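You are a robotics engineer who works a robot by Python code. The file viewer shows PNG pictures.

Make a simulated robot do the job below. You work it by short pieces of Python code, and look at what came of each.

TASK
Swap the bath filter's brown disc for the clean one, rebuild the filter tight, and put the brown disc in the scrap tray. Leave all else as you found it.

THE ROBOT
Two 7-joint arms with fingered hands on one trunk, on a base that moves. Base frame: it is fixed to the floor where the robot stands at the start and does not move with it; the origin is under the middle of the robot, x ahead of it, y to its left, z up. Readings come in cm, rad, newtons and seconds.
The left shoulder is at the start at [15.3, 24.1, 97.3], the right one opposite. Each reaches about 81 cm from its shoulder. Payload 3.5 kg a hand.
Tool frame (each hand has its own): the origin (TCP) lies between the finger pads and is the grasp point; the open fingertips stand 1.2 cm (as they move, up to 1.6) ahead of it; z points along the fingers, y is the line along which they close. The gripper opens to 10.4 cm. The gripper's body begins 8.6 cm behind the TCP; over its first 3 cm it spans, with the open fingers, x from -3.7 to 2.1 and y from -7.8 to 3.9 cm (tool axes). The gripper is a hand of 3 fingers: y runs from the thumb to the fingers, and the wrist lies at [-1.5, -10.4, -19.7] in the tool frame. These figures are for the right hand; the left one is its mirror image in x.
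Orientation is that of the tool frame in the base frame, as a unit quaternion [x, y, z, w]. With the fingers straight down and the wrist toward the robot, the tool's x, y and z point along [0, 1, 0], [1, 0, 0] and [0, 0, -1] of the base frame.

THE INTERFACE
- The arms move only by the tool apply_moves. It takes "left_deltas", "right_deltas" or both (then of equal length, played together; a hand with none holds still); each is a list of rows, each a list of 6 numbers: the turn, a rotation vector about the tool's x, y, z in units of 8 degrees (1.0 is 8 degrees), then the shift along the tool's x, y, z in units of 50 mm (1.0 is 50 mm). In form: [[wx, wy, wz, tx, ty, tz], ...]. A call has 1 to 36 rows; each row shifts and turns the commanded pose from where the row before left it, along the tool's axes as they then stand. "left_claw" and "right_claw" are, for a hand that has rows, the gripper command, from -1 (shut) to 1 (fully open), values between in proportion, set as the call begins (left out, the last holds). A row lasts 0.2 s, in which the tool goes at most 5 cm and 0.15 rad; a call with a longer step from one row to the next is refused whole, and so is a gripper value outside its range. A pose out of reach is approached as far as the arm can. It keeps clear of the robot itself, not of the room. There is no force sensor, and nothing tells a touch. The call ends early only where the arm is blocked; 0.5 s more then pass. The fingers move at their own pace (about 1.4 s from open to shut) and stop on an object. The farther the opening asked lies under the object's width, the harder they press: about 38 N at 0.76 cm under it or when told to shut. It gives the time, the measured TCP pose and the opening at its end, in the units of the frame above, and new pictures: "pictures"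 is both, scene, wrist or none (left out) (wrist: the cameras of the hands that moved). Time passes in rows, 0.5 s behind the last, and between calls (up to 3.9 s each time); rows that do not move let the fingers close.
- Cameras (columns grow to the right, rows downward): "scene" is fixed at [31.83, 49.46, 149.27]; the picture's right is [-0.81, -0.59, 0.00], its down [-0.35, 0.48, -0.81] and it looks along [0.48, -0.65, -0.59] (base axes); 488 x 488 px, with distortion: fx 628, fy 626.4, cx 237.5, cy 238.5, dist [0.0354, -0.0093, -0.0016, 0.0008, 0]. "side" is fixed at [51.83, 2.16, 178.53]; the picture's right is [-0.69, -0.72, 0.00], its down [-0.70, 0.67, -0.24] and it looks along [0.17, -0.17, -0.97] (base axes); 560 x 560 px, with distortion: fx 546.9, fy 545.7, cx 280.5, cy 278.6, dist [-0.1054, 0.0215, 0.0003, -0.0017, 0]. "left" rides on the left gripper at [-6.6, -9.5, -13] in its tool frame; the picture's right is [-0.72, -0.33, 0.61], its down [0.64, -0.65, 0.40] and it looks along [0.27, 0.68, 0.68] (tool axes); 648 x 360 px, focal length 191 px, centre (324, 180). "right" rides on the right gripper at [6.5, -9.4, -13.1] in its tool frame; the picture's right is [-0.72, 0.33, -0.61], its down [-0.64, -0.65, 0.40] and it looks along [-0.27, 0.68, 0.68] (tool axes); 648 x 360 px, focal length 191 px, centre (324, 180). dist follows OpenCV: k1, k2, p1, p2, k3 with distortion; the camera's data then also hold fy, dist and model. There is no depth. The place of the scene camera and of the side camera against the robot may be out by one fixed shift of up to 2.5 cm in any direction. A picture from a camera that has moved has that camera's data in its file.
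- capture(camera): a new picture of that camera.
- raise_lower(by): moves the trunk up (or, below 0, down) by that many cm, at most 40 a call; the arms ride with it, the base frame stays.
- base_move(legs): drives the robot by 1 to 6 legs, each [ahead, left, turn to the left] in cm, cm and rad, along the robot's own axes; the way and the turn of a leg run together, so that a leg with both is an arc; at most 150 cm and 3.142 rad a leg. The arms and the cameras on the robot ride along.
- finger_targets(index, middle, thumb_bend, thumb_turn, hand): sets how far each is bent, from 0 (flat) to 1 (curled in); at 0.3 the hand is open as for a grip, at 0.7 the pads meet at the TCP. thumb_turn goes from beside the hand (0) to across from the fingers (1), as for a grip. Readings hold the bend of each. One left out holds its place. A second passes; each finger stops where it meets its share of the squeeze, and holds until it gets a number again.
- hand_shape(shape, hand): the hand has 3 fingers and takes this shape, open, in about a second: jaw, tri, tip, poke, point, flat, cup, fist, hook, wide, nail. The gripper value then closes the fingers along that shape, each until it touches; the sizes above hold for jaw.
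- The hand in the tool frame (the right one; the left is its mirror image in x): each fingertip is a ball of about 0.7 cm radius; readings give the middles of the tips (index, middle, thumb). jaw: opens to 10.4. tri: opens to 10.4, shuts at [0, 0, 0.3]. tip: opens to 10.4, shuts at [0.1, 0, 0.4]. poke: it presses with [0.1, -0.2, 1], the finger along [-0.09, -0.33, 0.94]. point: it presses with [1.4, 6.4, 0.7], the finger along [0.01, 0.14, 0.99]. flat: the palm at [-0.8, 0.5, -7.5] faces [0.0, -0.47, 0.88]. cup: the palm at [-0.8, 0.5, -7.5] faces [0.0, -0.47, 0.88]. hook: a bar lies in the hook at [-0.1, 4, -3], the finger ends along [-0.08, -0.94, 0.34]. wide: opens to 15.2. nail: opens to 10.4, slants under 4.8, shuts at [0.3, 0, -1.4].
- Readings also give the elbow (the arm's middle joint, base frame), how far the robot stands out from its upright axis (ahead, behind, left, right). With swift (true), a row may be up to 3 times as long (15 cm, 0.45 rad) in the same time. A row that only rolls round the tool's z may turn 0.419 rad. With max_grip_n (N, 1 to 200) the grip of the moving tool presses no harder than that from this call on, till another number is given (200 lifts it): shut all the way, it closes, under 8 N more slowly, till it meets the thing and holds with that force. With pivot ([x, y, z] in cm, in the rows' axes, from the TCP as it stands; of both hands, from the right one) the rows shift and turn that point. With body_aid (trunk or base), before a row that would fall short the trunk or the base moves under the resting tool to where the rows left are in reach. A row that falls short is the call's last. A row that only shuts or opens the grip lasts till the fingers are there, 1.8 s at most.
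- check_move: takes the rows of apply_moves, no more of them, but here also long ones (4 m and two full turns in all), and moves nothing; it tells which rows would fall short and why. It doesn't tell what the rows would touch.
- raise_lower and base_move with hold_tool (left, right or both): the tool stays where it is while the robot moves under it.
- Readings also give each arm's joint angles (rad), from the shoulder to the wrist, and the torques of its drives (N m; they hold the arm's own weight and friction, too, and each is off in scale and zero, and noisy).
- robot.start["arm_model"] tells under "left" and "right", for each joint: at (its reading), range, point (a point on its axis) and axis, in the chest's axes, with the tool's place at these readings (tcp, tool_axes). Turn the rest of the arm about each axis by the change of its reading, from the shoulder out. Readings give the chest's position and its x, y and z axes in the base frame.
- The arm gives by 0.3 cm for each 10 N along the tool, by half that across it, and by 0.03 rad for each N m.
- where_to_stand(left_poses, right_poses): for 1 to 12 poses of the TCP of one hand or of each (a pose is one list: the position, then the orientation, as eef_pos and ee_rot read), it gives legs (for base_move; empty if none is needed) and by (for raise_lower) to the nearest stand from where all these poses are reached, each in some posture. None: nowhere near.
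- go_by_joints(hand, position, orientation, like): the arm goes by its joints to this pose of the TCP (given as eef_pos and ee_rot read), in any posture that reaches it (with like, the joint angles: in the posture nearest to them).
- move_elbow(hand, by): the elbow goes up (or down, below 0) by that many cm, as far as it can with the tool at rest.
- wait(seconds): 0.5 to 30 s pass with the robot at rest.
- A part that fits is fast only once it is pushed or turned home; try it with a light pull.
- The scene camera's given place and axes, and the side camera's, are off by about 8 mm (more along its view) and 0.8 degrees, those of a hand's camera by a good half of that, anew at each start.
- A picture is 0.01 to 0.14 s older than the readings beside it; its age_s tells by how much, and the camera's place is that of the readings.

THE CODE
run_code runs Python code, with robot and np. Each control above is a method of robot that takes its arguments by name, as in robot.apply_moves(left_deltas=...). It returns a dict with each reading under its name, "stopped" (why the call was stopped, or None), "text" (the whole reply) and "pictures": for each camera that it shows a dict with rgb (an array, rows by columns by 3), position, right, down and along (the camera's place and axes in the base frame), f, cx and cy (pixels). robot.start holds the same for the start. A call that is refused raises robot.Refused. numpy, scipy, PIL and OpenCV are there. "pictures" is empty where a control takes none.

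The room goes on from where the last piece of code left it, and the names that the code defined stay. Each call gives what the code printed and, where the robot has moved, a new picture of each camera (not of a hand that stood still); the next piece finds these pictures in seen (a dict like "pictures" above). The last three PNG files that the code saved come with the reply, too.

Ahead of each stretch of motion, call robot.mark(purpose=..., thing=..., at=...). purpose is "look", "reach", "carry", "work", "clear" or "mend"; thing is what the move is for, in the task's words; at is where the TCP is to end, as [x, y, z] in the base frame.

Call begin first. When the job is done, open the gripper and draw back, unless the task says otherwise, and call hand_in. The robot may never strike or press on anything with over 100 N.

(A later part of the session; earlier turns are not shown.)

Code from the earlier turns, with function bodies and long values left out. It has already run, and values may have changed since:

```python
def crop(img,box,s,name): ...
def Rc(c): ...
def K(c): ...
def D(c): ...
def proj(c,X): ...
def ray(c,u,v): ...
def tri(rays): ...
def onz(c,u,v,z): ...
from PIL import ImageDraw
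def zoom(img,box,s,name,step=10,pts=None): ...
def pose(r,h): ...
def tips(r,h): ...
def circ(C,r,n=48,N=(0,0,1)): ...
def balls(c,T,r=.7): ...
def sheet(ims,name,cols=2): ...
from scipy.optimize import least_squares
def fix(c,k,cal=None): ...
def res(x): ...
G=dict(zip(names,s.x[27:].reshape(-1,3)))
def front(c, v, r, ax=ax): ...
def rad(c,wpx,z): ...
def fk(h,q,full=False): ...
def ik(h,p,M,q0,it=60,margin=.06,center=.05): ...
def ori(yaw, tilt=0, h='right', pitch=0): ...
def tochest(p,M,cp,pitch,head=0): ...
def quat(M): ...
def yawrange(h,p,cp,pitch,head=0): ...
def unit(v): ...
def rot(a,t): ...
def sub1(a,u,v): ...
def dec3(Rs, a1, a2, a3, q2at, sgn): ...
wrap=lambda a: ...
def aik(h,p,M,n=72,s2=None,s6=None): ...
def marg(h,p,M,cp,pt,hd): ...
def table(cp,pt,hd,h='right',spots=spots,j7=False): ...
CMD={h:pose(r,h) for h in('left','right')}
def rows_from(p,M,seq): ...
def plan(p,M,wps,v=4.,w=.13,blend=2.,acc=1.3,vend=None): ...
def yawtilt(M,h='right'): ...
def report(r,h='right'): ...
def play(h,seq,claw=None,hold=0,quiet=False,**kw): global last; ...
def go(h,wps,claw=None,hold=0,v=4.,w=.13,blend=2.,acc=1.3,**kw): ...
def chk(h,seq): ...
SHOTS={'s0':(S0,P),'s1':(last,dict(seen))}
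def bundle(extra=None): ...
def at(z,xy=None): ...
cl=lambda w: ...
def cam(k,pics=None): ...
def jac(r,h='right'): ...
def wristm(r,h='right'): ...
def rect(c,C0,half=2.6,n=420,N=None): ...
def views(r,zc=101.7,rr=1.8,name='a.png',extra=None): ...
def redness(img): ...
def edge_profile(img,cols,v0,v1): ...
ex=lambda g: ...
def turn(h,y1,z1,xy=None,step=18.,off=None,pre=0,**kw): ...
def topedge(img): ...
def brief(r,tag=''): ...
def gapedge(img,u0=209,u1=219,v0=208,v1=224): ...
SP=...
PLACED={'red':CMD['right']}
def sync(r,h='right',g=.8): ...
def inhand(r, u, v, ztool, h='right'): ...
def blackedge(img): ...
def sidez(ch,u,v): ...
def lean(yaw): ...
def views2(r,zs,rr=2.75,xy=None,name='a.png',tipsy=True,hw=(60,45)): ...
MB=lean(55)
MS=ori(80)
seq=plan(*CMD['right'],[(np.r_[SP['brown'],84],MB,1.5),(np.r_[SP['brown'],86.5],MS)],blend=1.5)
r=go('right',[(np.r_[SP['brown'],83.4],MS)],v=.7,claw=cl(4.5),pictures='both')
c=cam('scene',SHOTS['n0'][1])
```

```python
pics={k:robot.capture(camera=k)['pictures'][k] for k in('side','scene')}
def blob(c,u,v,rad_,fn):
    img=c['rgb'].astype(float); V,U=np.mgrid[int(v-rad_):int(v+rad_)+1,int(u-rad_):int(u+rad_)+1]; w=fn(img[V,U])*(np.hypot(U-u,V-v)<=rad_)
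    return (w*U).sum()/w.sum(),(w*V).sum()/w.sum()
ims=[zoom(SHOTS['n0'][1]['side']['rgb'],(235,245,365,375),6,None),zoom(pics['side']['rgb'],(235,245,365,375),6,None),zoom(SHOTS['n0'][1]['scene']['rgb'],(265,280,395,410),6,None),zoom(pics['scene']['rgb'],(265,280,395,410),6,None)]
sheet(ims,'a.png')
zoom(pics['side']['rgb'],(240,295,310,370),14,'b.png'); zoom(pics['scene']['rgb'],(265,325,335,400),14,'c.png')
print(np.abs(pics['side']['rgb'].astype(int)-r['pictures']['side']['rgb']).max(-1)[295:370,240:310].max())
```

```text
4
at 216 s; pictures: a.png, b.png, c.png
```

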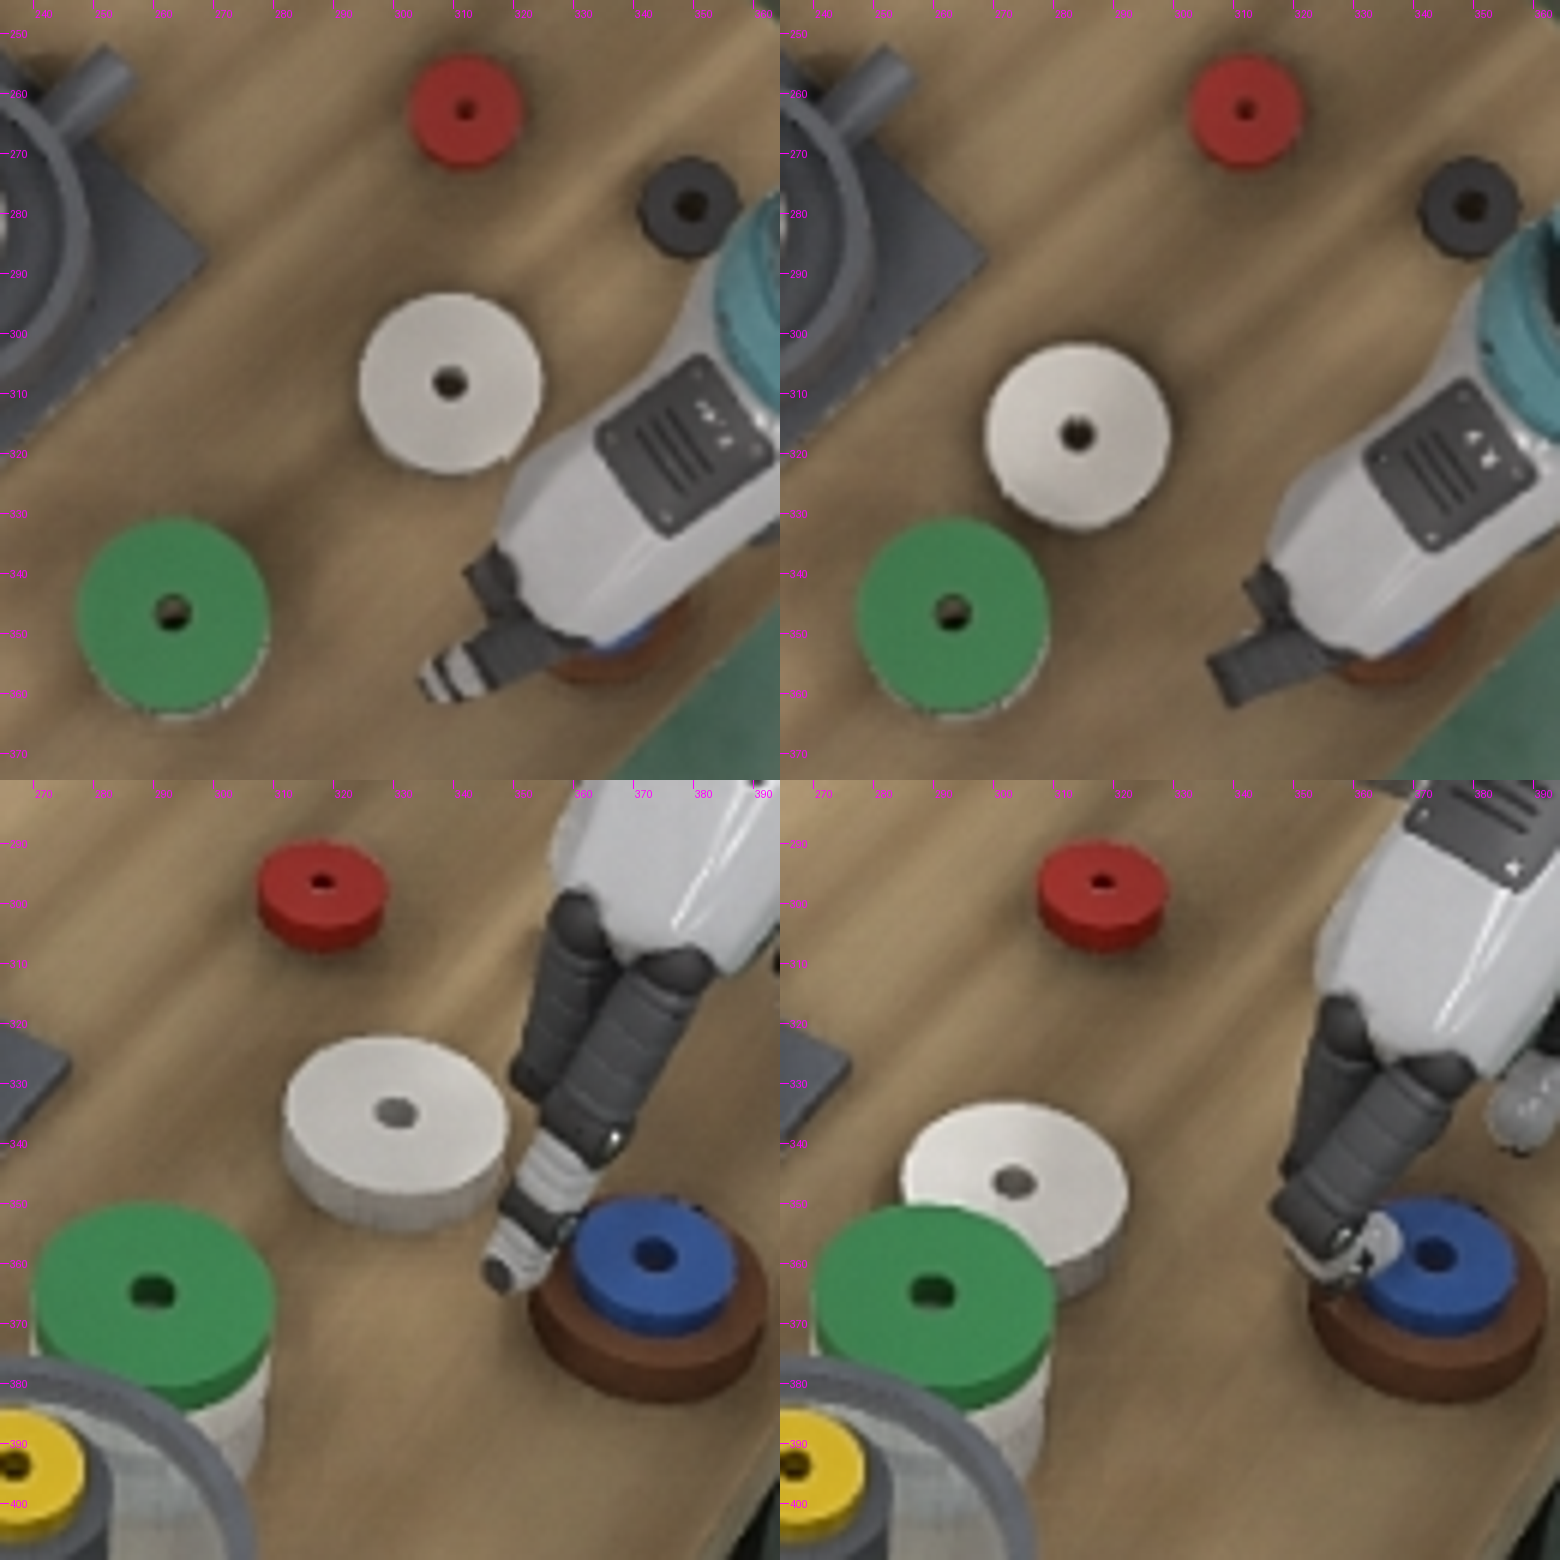

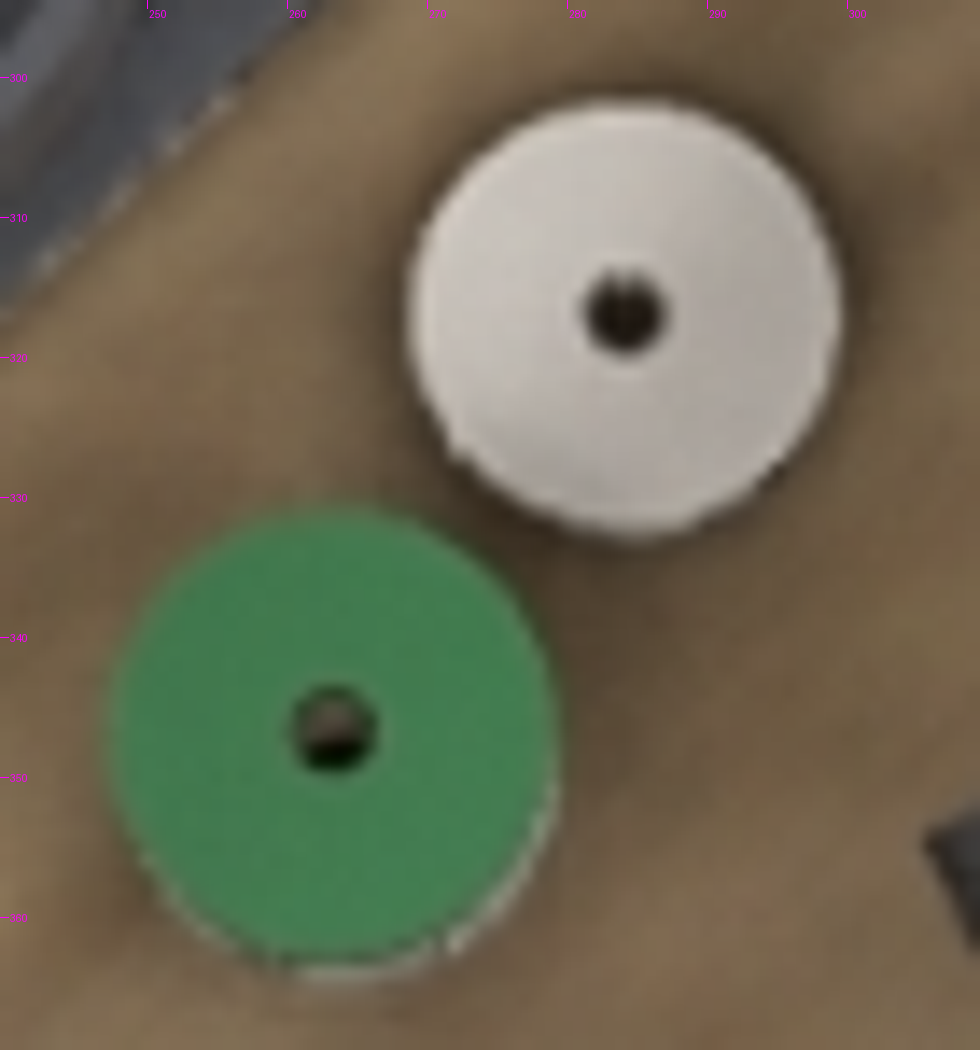

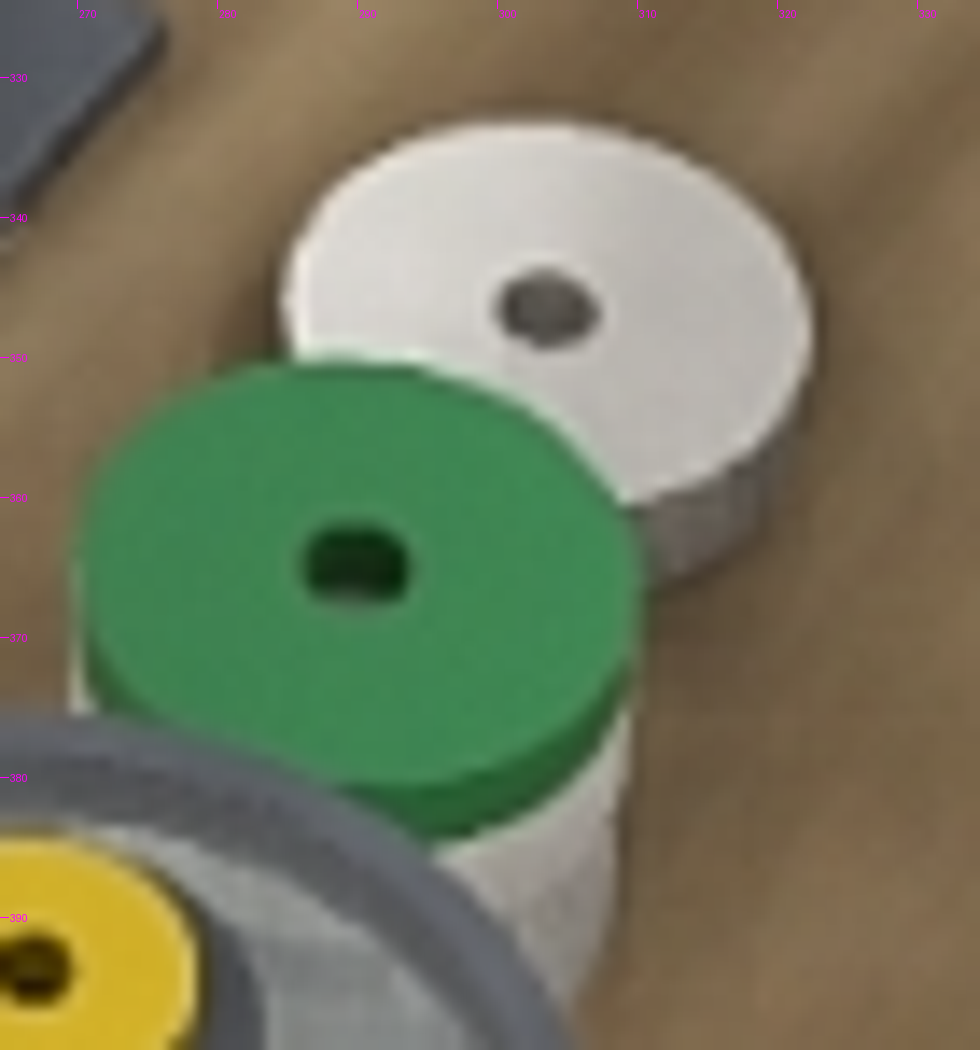

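```python
cs,cn=cam('side',pics),cam('scene',pics); ch=cam('right',r['pictures'])
for n,a,b in [('clean',(284.1,316.9),(303.5,346.6)),('green',(263.3,346.6),(289.9,364.9)),('red',(312.1,262.8),(318.2,296.3)),('oldclean',(309.6,308.2),(330.6,335.0))]:
    X,e=tri([ray(cs,*a),ray(cn,*b)]); print(n,X.round(2),np.round(e,2)); G[n+'_now']=X
X,e=tri([ray(ch,311.4,220.3),ray(cn,373.6,358.6)]); print('spacer',X.round(2),np.round(e,2))
print(onz(cn,373.6,358.6,82.25).round(2),onz(ch,311.4,220.3,82.25).round(2),inhand(r,311.4,220.3,83.42-82.25).round(2))
zoom(ch['rgb'],(285,160,365,290),9,'a.png',pts=balls(ch,tips(r,'right'),.7))
```

```text
clean [64.43 -9.12 81.62] [0.01 0.01]
green [62.76 -2.47 84.7 ] [0. 0.]
red [ 68.23 -19.95  81.78] [0.01 0.01]
oldclean [ 62.37 -13.63  81.58] [0.01 0.01]
spacer [ 54.67 -12.48  82.25] [0.06 0.06]
[ 54.73 -12.51  82.25] [ 54.61 -12.49  82.25] [ 0.21 -0.13  1.17]
at 216 s; pictures: a.png
```

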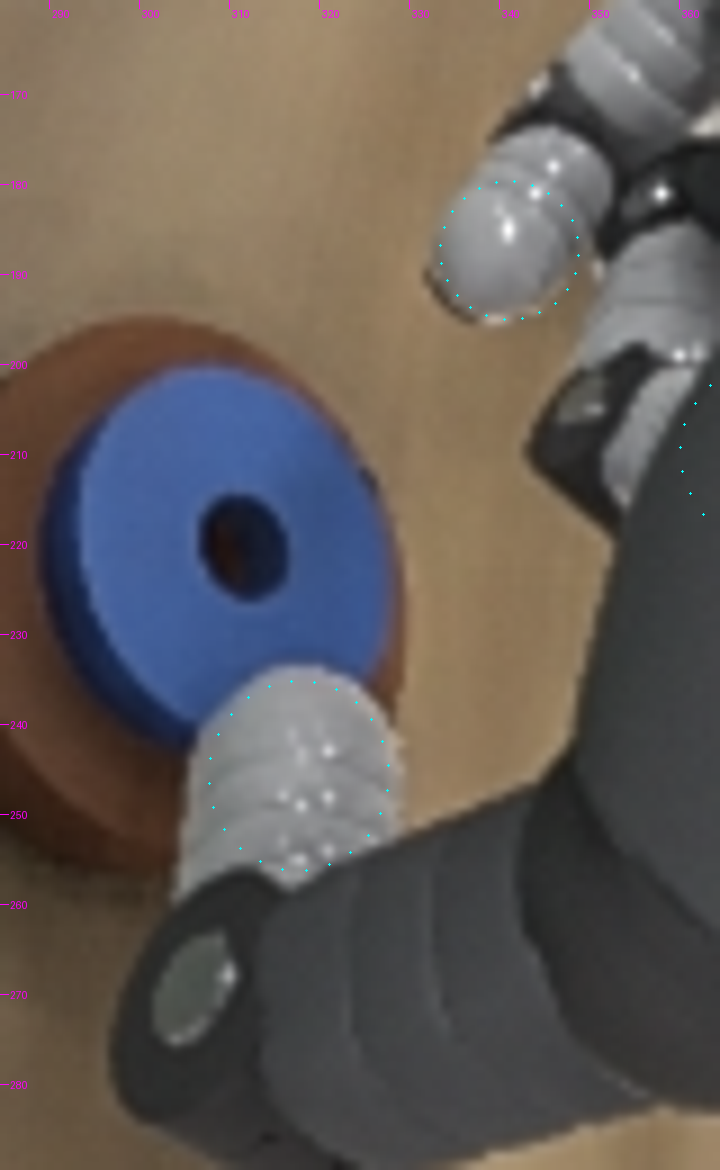

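```python
SP['clean']=G['clean_now'][:2].copy()
pS=CMD['right'][0]+MS@[.11,-.02,0]; pS[2]=80.82
r=go('right',[(pS,MS)],v=.8,claw=cl(4.1),pictures='both'); SHOTS['n2']=(r,dict(r['pictures'])); print(tips(r,'right').round(2))
views2(r,[82.25],rr=1.85,xy=np.array([54.67,-12.48]),name='a.png')
robot.mark(purpose='carry',thing='blue spacer onto the clean disc',at=list(np.r_[SP['clean'],80.9]))
r=play('right',[],claw=-1,hold=1,max_grip_n=5,pictures='both'); SHOTS['n3']=(r,dict(r['pictures'])); print(tips(r,'right').round(2))
views2(r,[82.25],rr=1.85,xy=np.array([54.67,-12.48]),name='b.png')
```

```text
t 217.7 stop None pos [ 54.79 -12.53  80.76] ytp (np.float64(79.67), np.float64(-0.1), np.float64(0.12)) err [ 0.1  -0.03 -0.06] [ 0.1  -0.12 -0.33] w 4.22
  tips [[0.06, 2.87, -1.47], [-0.94, -0.44, -4.71], [0.18, -2.8, -1.54]] bend [0.64, 0.93, 0.42, 1.0]
  q [1.438, 1.127, -1.887, 2.229, 1.29, -0.576, -0.309] tq [7.17, 1.59, 4.65, 3.04, 0.04, 0.49, 0.14] el [42.86, -46.11, 111.51] chest [26.41, 3.87, 117.04]
[[ 55.24  -9.7   82.24]
 [ 55.63 -13.14  85.47]
 [ 54.11 -15.26  82.29]]
t 218.9 stop None pos [ 54.79 -12.53  80.81] ytp (np.float64(79.67), np.float64(-0.1), np.float64(0.12)) err [ 0.1  -0.03 -0.01] [ 0.1  -0.12 -0.33] w 3.31
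  tips [[0.26, 2.34, -1.35], [-1.0, -0.45, -5.06], [0.25, -2.55, -1.47]] bend [0.7, 0.96, 0.48, 1.0]
  q [1.44, 1.127, -1.887, 2.231, 1.29, -0.578, -0.307] tq [7.4, 1.43, 4.55, 2.63, 0.13, 0.49, 0.06] el [43.11, -46.44, 111.67] chest [26.41, 3.87, 117.04]
[[ 54.95 -10.18  82.16]
 [ 55.68 -13.16  85.87]
 [ 54.08 -15.    82.27]]
at 219 s; pictures: scene, right, side, a.png, b.png
```

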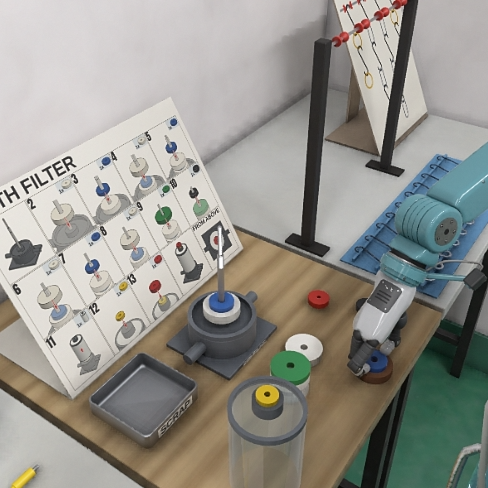

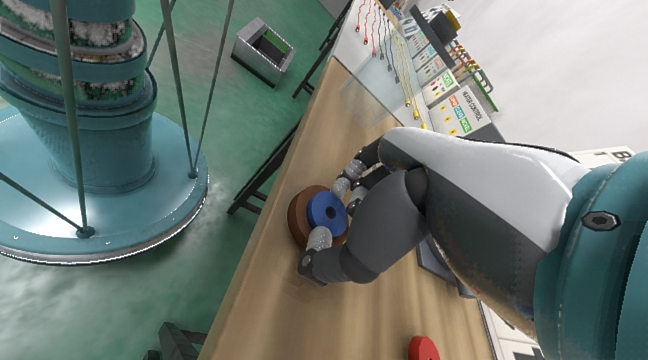

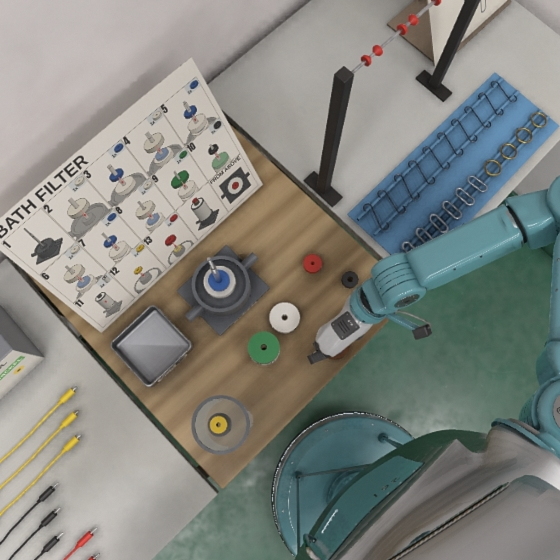

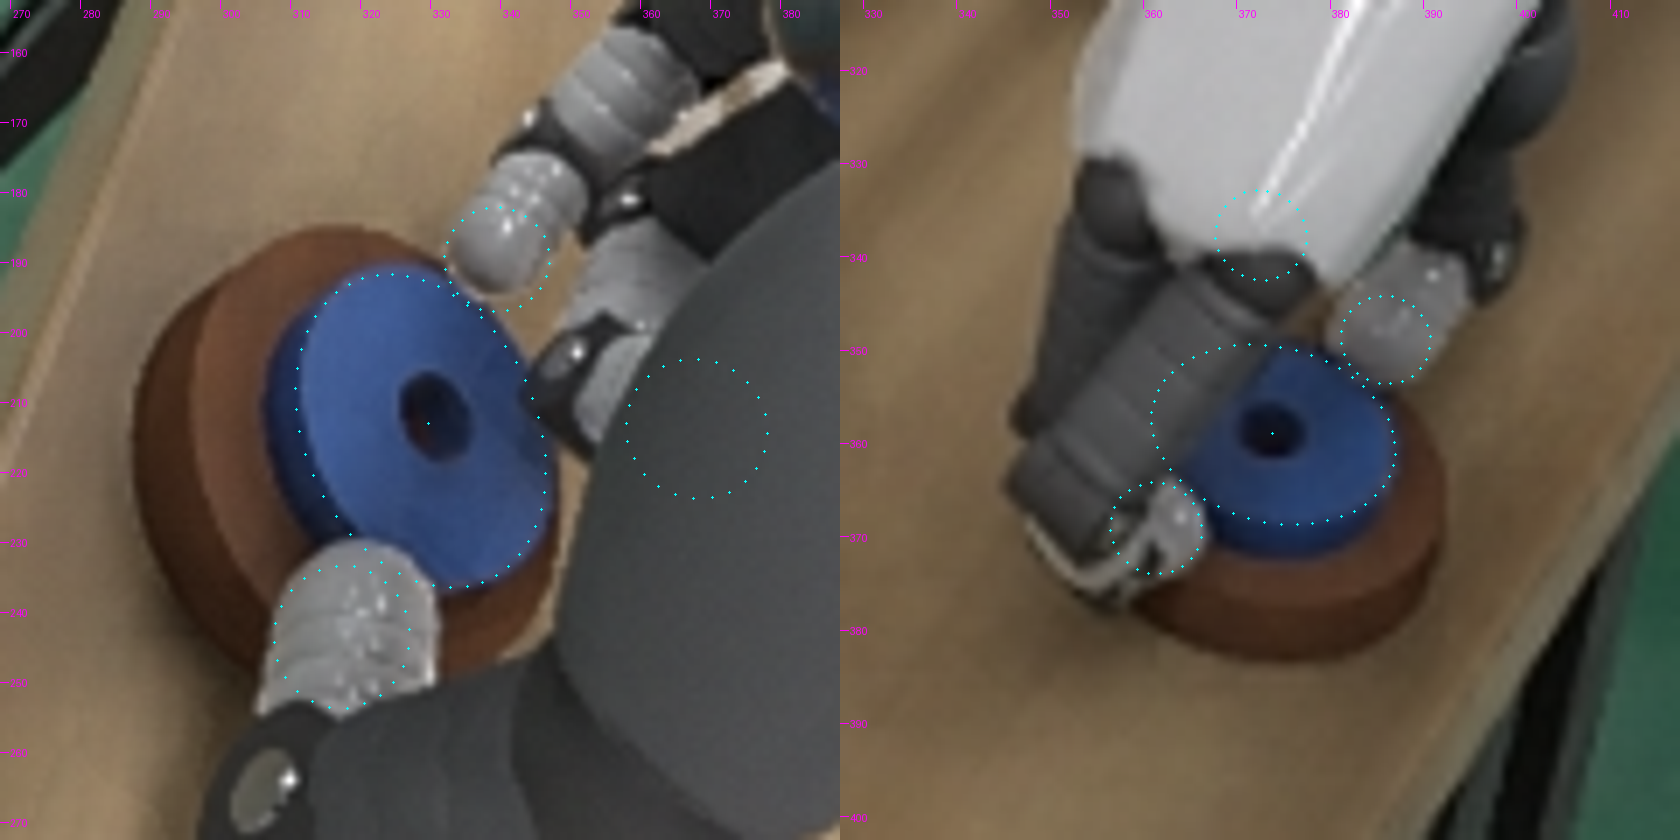

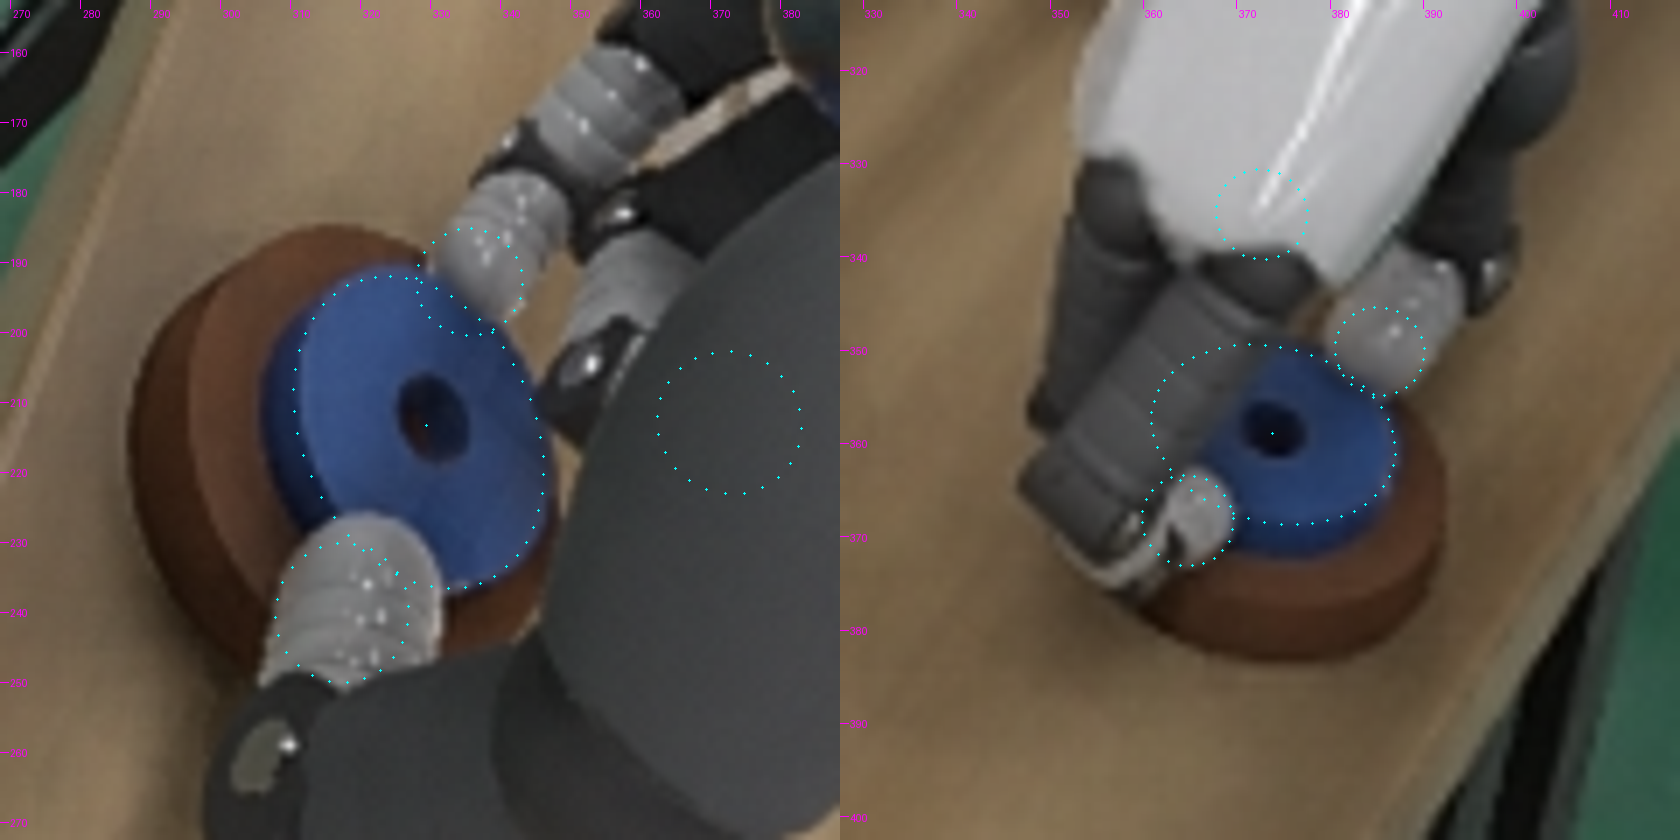

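```python
r=go('right',[(pS+[0,0,1.6],MS)],v=.7,pictures='both'); SHOTS['n4']=(r,dict(r['pictures']))
views2(r,[83.85],rr=1.85,xy=np.array([54.67,-12.48]),name='a.png')
```

```text
t 219.9 stop None pos [ 54.66 -12.48  82.41] ytp (np.float64(79.67), np.float64(-0.22), np.float64(0.13)) err [-0.03  0.02 -0.01] [ 0.09 -0.24 -0.33] w 3.24
  tips [[0.26, 2.34, -1.35], [-0.86, -0.32, -5.66], [0.25, -2.55, -1.47]] bend [0.7, 0.99, 0.5, 1.0]
  q [1.468, 1.147, -1.868, 2.264, 1.319, -0.611, -0.304] tq [7.64, 1.56, 4.65, 2.77, 0.22, 0.43, 0.07] el [42.49, -46.6, 112.42] chest [26.4, 3.87, 117.04]
at 220 s; pictures: scene, right, side, a.png
```

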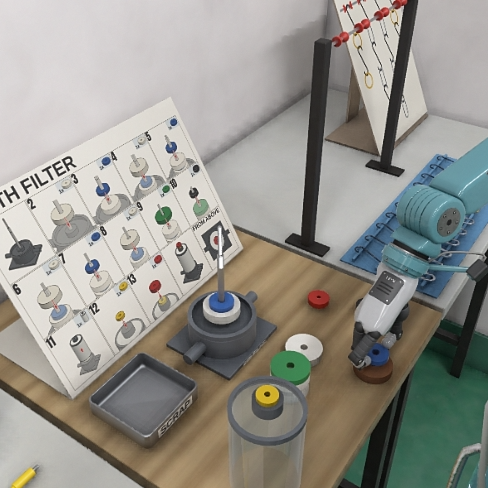

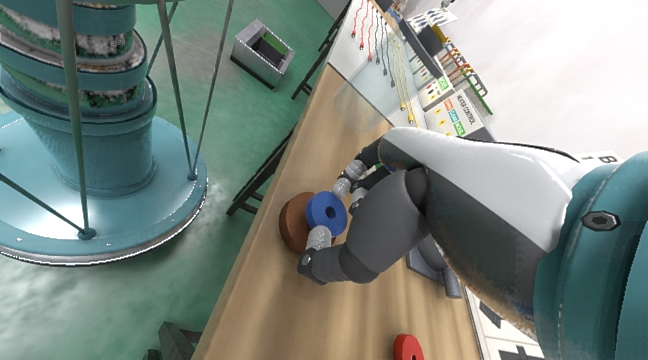

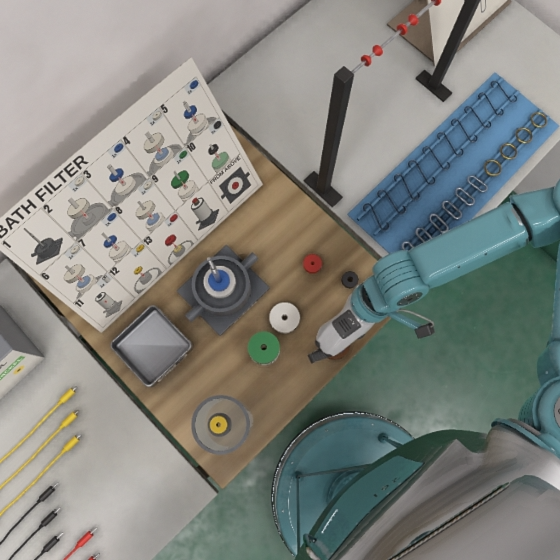

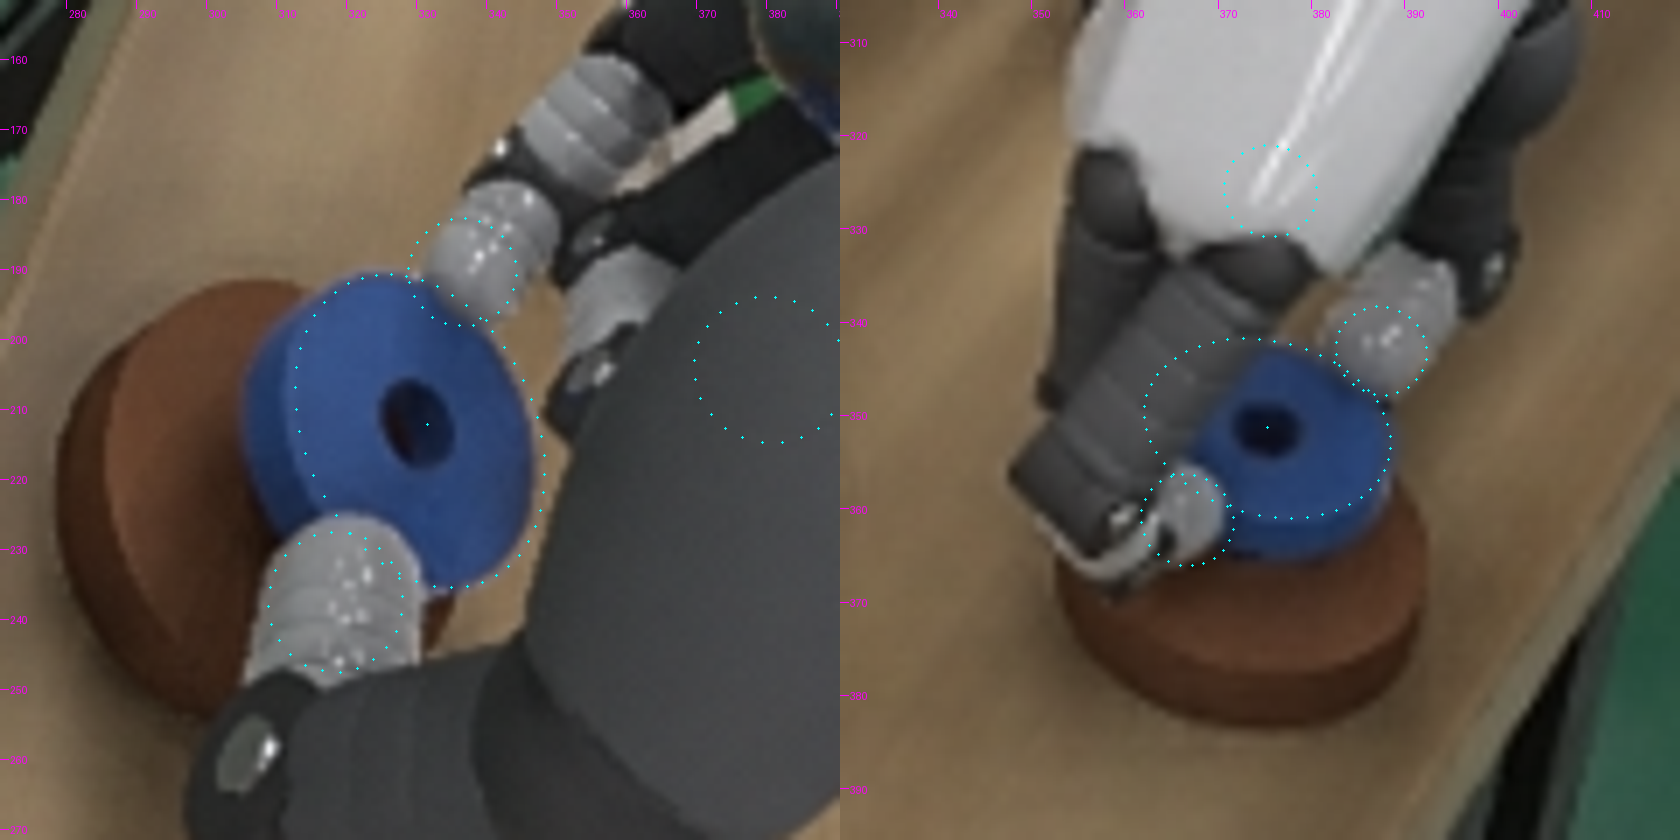

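```python
oh=inhand(r,330,212,-1.42); print(oh.round(2)); oh[2]=0
MS2=ori(30); pT=np.r_[SP['clean'],81.75]-MS2@oh
r=go('right',[(pS+[0,0,3.6],MS,1.5),(pT+[0,0,2.7],MS2,2.),(pT,MS2,1.2)],blend=1.5,acc=.7,pictures='both'); r['pictures'].update(robot.capture(camera='side')['pictures']); SHOTS['n5']=(r,dict(r['pictures']))
views2(r,[81.6,83.15],rr=1.85,xy=SP['clean'],name='a.png',tipsy=False,hw=(50,30))
zoom(r['pictures']['side']['rgb'],(255,290,315,350),12,'b.png')
```

```text
[ 0.11 -0.08 -1.42]
t 222.7 stop None pos [64.63 -9.18 81.77] ytp (np.float64(29.84), np.float64(0.26), np.float64(-0.02)) err [ 0.08 -0.    0.02] [ 0.21  0.14 -0.16] w 3.27
  tips [[0.26, 2.34, -1.35], [-0.86, -0.32, -5.66], [0.25, -2.55, -1.47]] bend [0.7, 0.99, 0.5, 1.0]
  q [1.297, 0.887, -1.649, 2.176, 0.552, -0.993, 1.033] tq [8.93, 1.21, 5.15, 2.84, -0.47, 0.36, 0.09] el [47.53, -41.45, 107.3] chest [26.5, 3.97, 117.11]
at 223 s; pictures: scene, right, side, a.png, b.png
```

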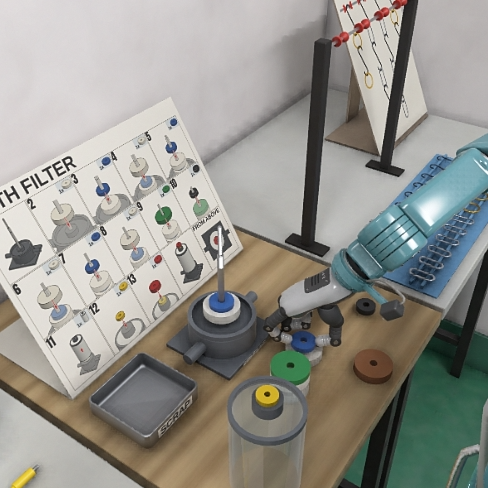

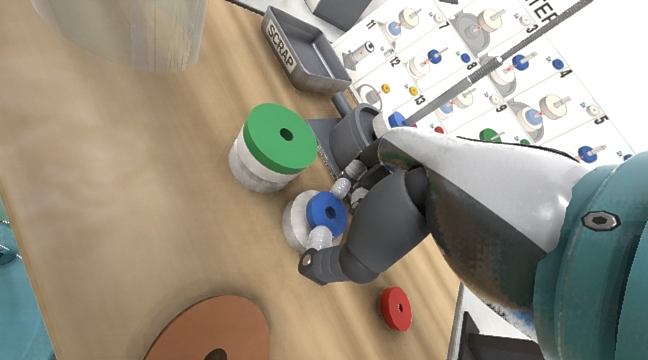

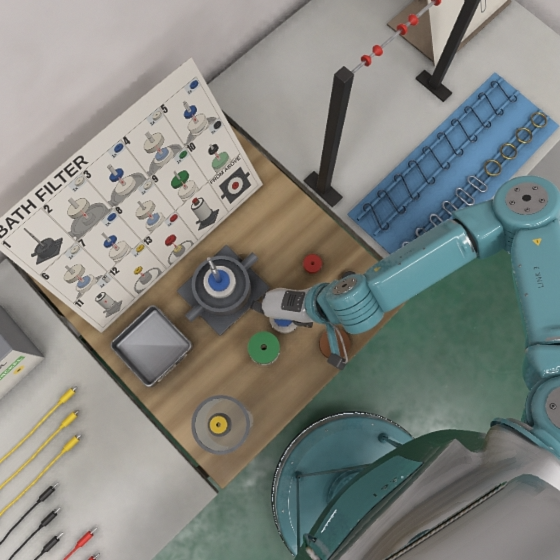

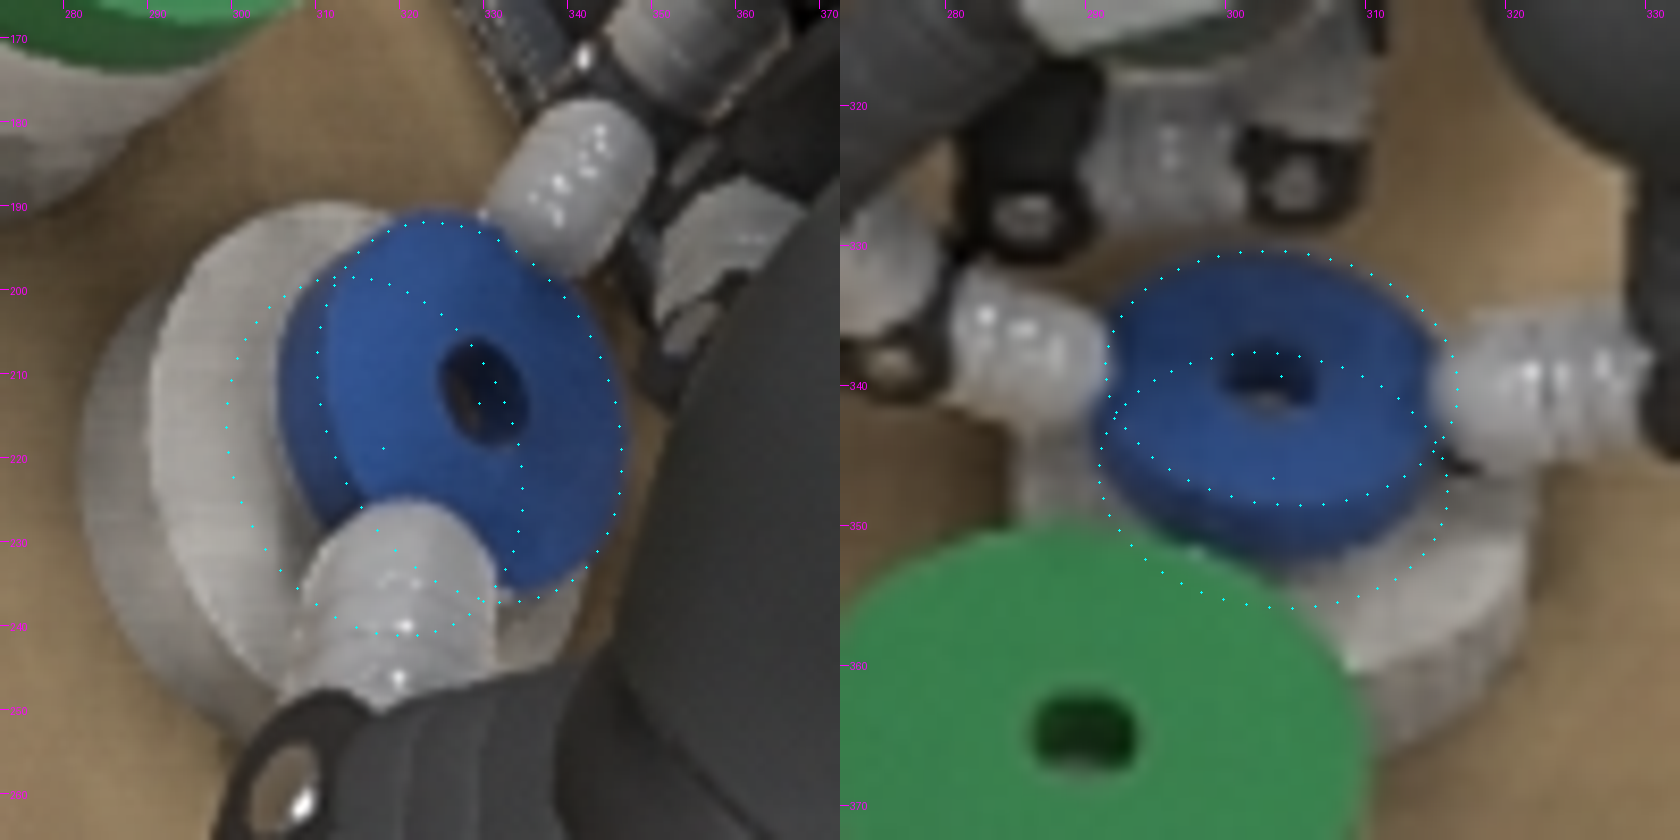

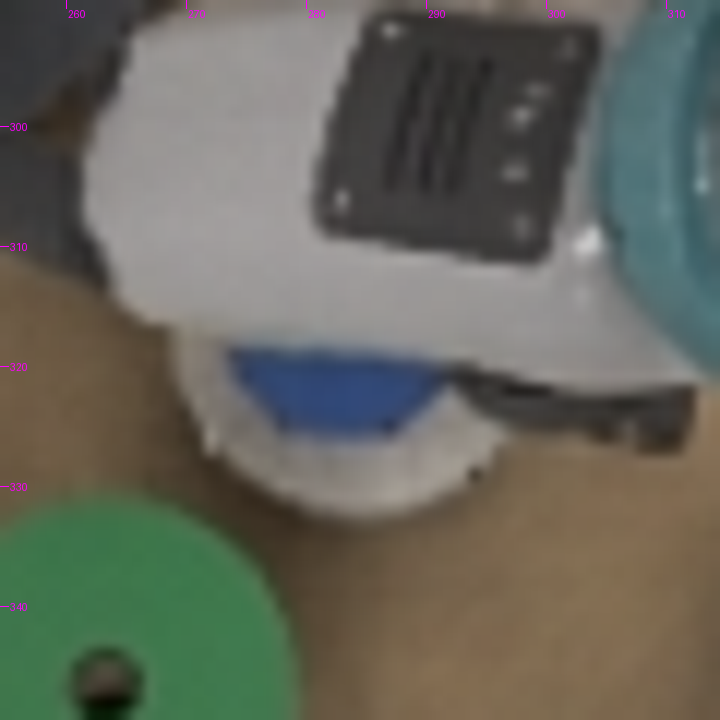

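```python
from scipy.ndimage import map_coordinates, gaussian_filter
def edges(c,C0,rr,N=(0,0,1),n=90,rng=2.5,thr=6,keep=None,chan=None):
    X=circ(C0,rr,n,N); uv=proj(c,X); ce=proj(c,C0)[0]; tn=np.roll(uv,-1,0)-np.roll(uv,1,0); nn=np.c_[tn[:,1],-tn[:,0]]; nn/=np.linalg.norm(nn,axis=1)[:,None]
    nn*=np.sign(((uv-ce)*nn).sum(1))[:,None]; ts=np.arange(-rng,rng+.01,.1); img=c['rgb'].astype(float); out=[]
    for i in range(n):
        if keep is not None and not keep(*uv[i]): continue
        q=uv[i]+np.outer(ts,nn[i]); pr=np.stack([map_coordinates(img[...,k],[q[:,1],q[:,0]],order=3,mode='nearest',prefilter=False) for k in range(3)],1)
        g=np.gradient(pr,.1,axis=0); g=np.linalg.norm(g,axis=1)/1.73 if chan is None else g@np.array(chan,float); j=np.argmax(g)
        if g[j]>thr and 1<j<len(ts)-2: out.append(q[j])
    return np.array(out)
def fitc(cams_,C0,rr,freez=False,freer=False,keeps=None,N=(0,0,1),show=None,**kw):
    C0=np.array(C0,float); r0=rr
    for it in range(2):
        E=[edges(c,C0,rr,N,keep=(keeps[i] if keeps else None),**kw) for i,c in enumerate(cams_)]
        def unpack(x): return np.r_[x[:2],x[2] if freez else C0[2]],(x[3] if freer else r0)
        def res(x):
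            Cc,R_=unpack(x); out=[]
            for c,e in zip(cams_,E):
                if len(e)==0: continue
                uv=proj(c,circ(Cc,R_,360,N)); ce=proj(c,Cc)[0]; j=np.argmin(((e[:,None]-uv[None])**2).sum(-1),1); tn=uv[(j+1)%360]-uv[j-1]; nn=np.c_[tn[:,1],-tn[:,0]]; nn/=np.linalg.norm(nn,axis=1)[:,None]
                out+=list(((e-uv[j])*nn).sum(1))
            return np.r_[out,(x[2]-C0[2])*.01,(x[3]-r0)*.01]
        s=least_squares(res,np.r_[C0,rr],loss='cauchy',f_scale=.3,diff_step=1e-5); C0,rr=unpack(s.x)
    if show is not None:
        for c,e in zip(cams_,E):
            uv=proj(c,circ(C0,rr,60,N)); ce=uv.mean(0); hw=int(np.abs(uv-ce).max()+5); box=(int(ce[0]-hw),int(ce[1]-hw),int(ce[0]+hw),int(ce[1]+hw)); sc=280/hw
            im=zoom(c['rgb'],box,sc,None,pts=uv); dr=ImageDraw.Draw(im)
            for u,v in e: X=(u+.5-box[0])*sc;Y=(v+.5-box[1])*sc; dr.ellipse([X-1,Y-1,X+1,Y+1],fill=(255,0,0))
            show.append(im)
    return C0.round(3),round(float(rr),3),int((abs(s.fun)<.5).sum()-2),len(s.fun)-2
ch,cn,cs=[cam(k,r['pictures']) for k in('right','scene','side')]; ims=[]
print('disc hand',fitc([ch],np.r_[SP['clean'],81.6],2.77,keeps=[lambda u,v:u<316 and v<246],show=ims))
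print('hole hand',fitc([ch],np.r_[SP['clean'],83.15]+[0,0,0],.55,freer=True,show=ims))
print('spacer hand',fitc([ch],np.r_[SP['clean'],83.15],1.82,freer=True,show=ims,keeps=[lambda u,v:u>318]))
print('hole scene',fitc([cn],np.r_[SP['clean']+[.1,.1],83.15],.55,show=ims,rng=1.5))
print('spacer scene',fitc([cn],np.r_[SP['clean']+[.1,.1],83.15],1.82,show=ims,rng=1.5,keeps=[lambda u,v:v<340]))
print('disc scene before',fitc([cam('scene',pics)],np.r_[SP['clean'],81.6],2.77,freer=True,show=ims,keeps=[lambda u,v:v<349 or u>311]))
sheet(ims,'a.png',3)
```

```text
disc hand (array([64.469, -9.201, 81.6  ]), 2.77, 36, 36)
hole hand (array([64.558, -9.059, 83.15 ]), 0.53, 90, 90)
spacer hand (array([64.578, -9.063, 83.15 ]), 1.857, 42, 54)
hole scene (array([64.532, -8.978, 83.15 ]), 0.55, 50, 76)
spacer scene (array([64.539, -9.066, 83.15 ]), 1.82, 34, 41)
disc scene before (array([64.412, -9.127, 81.6  ]), 2.787, 65, 65)
at 223 s; pictures: a.png
```

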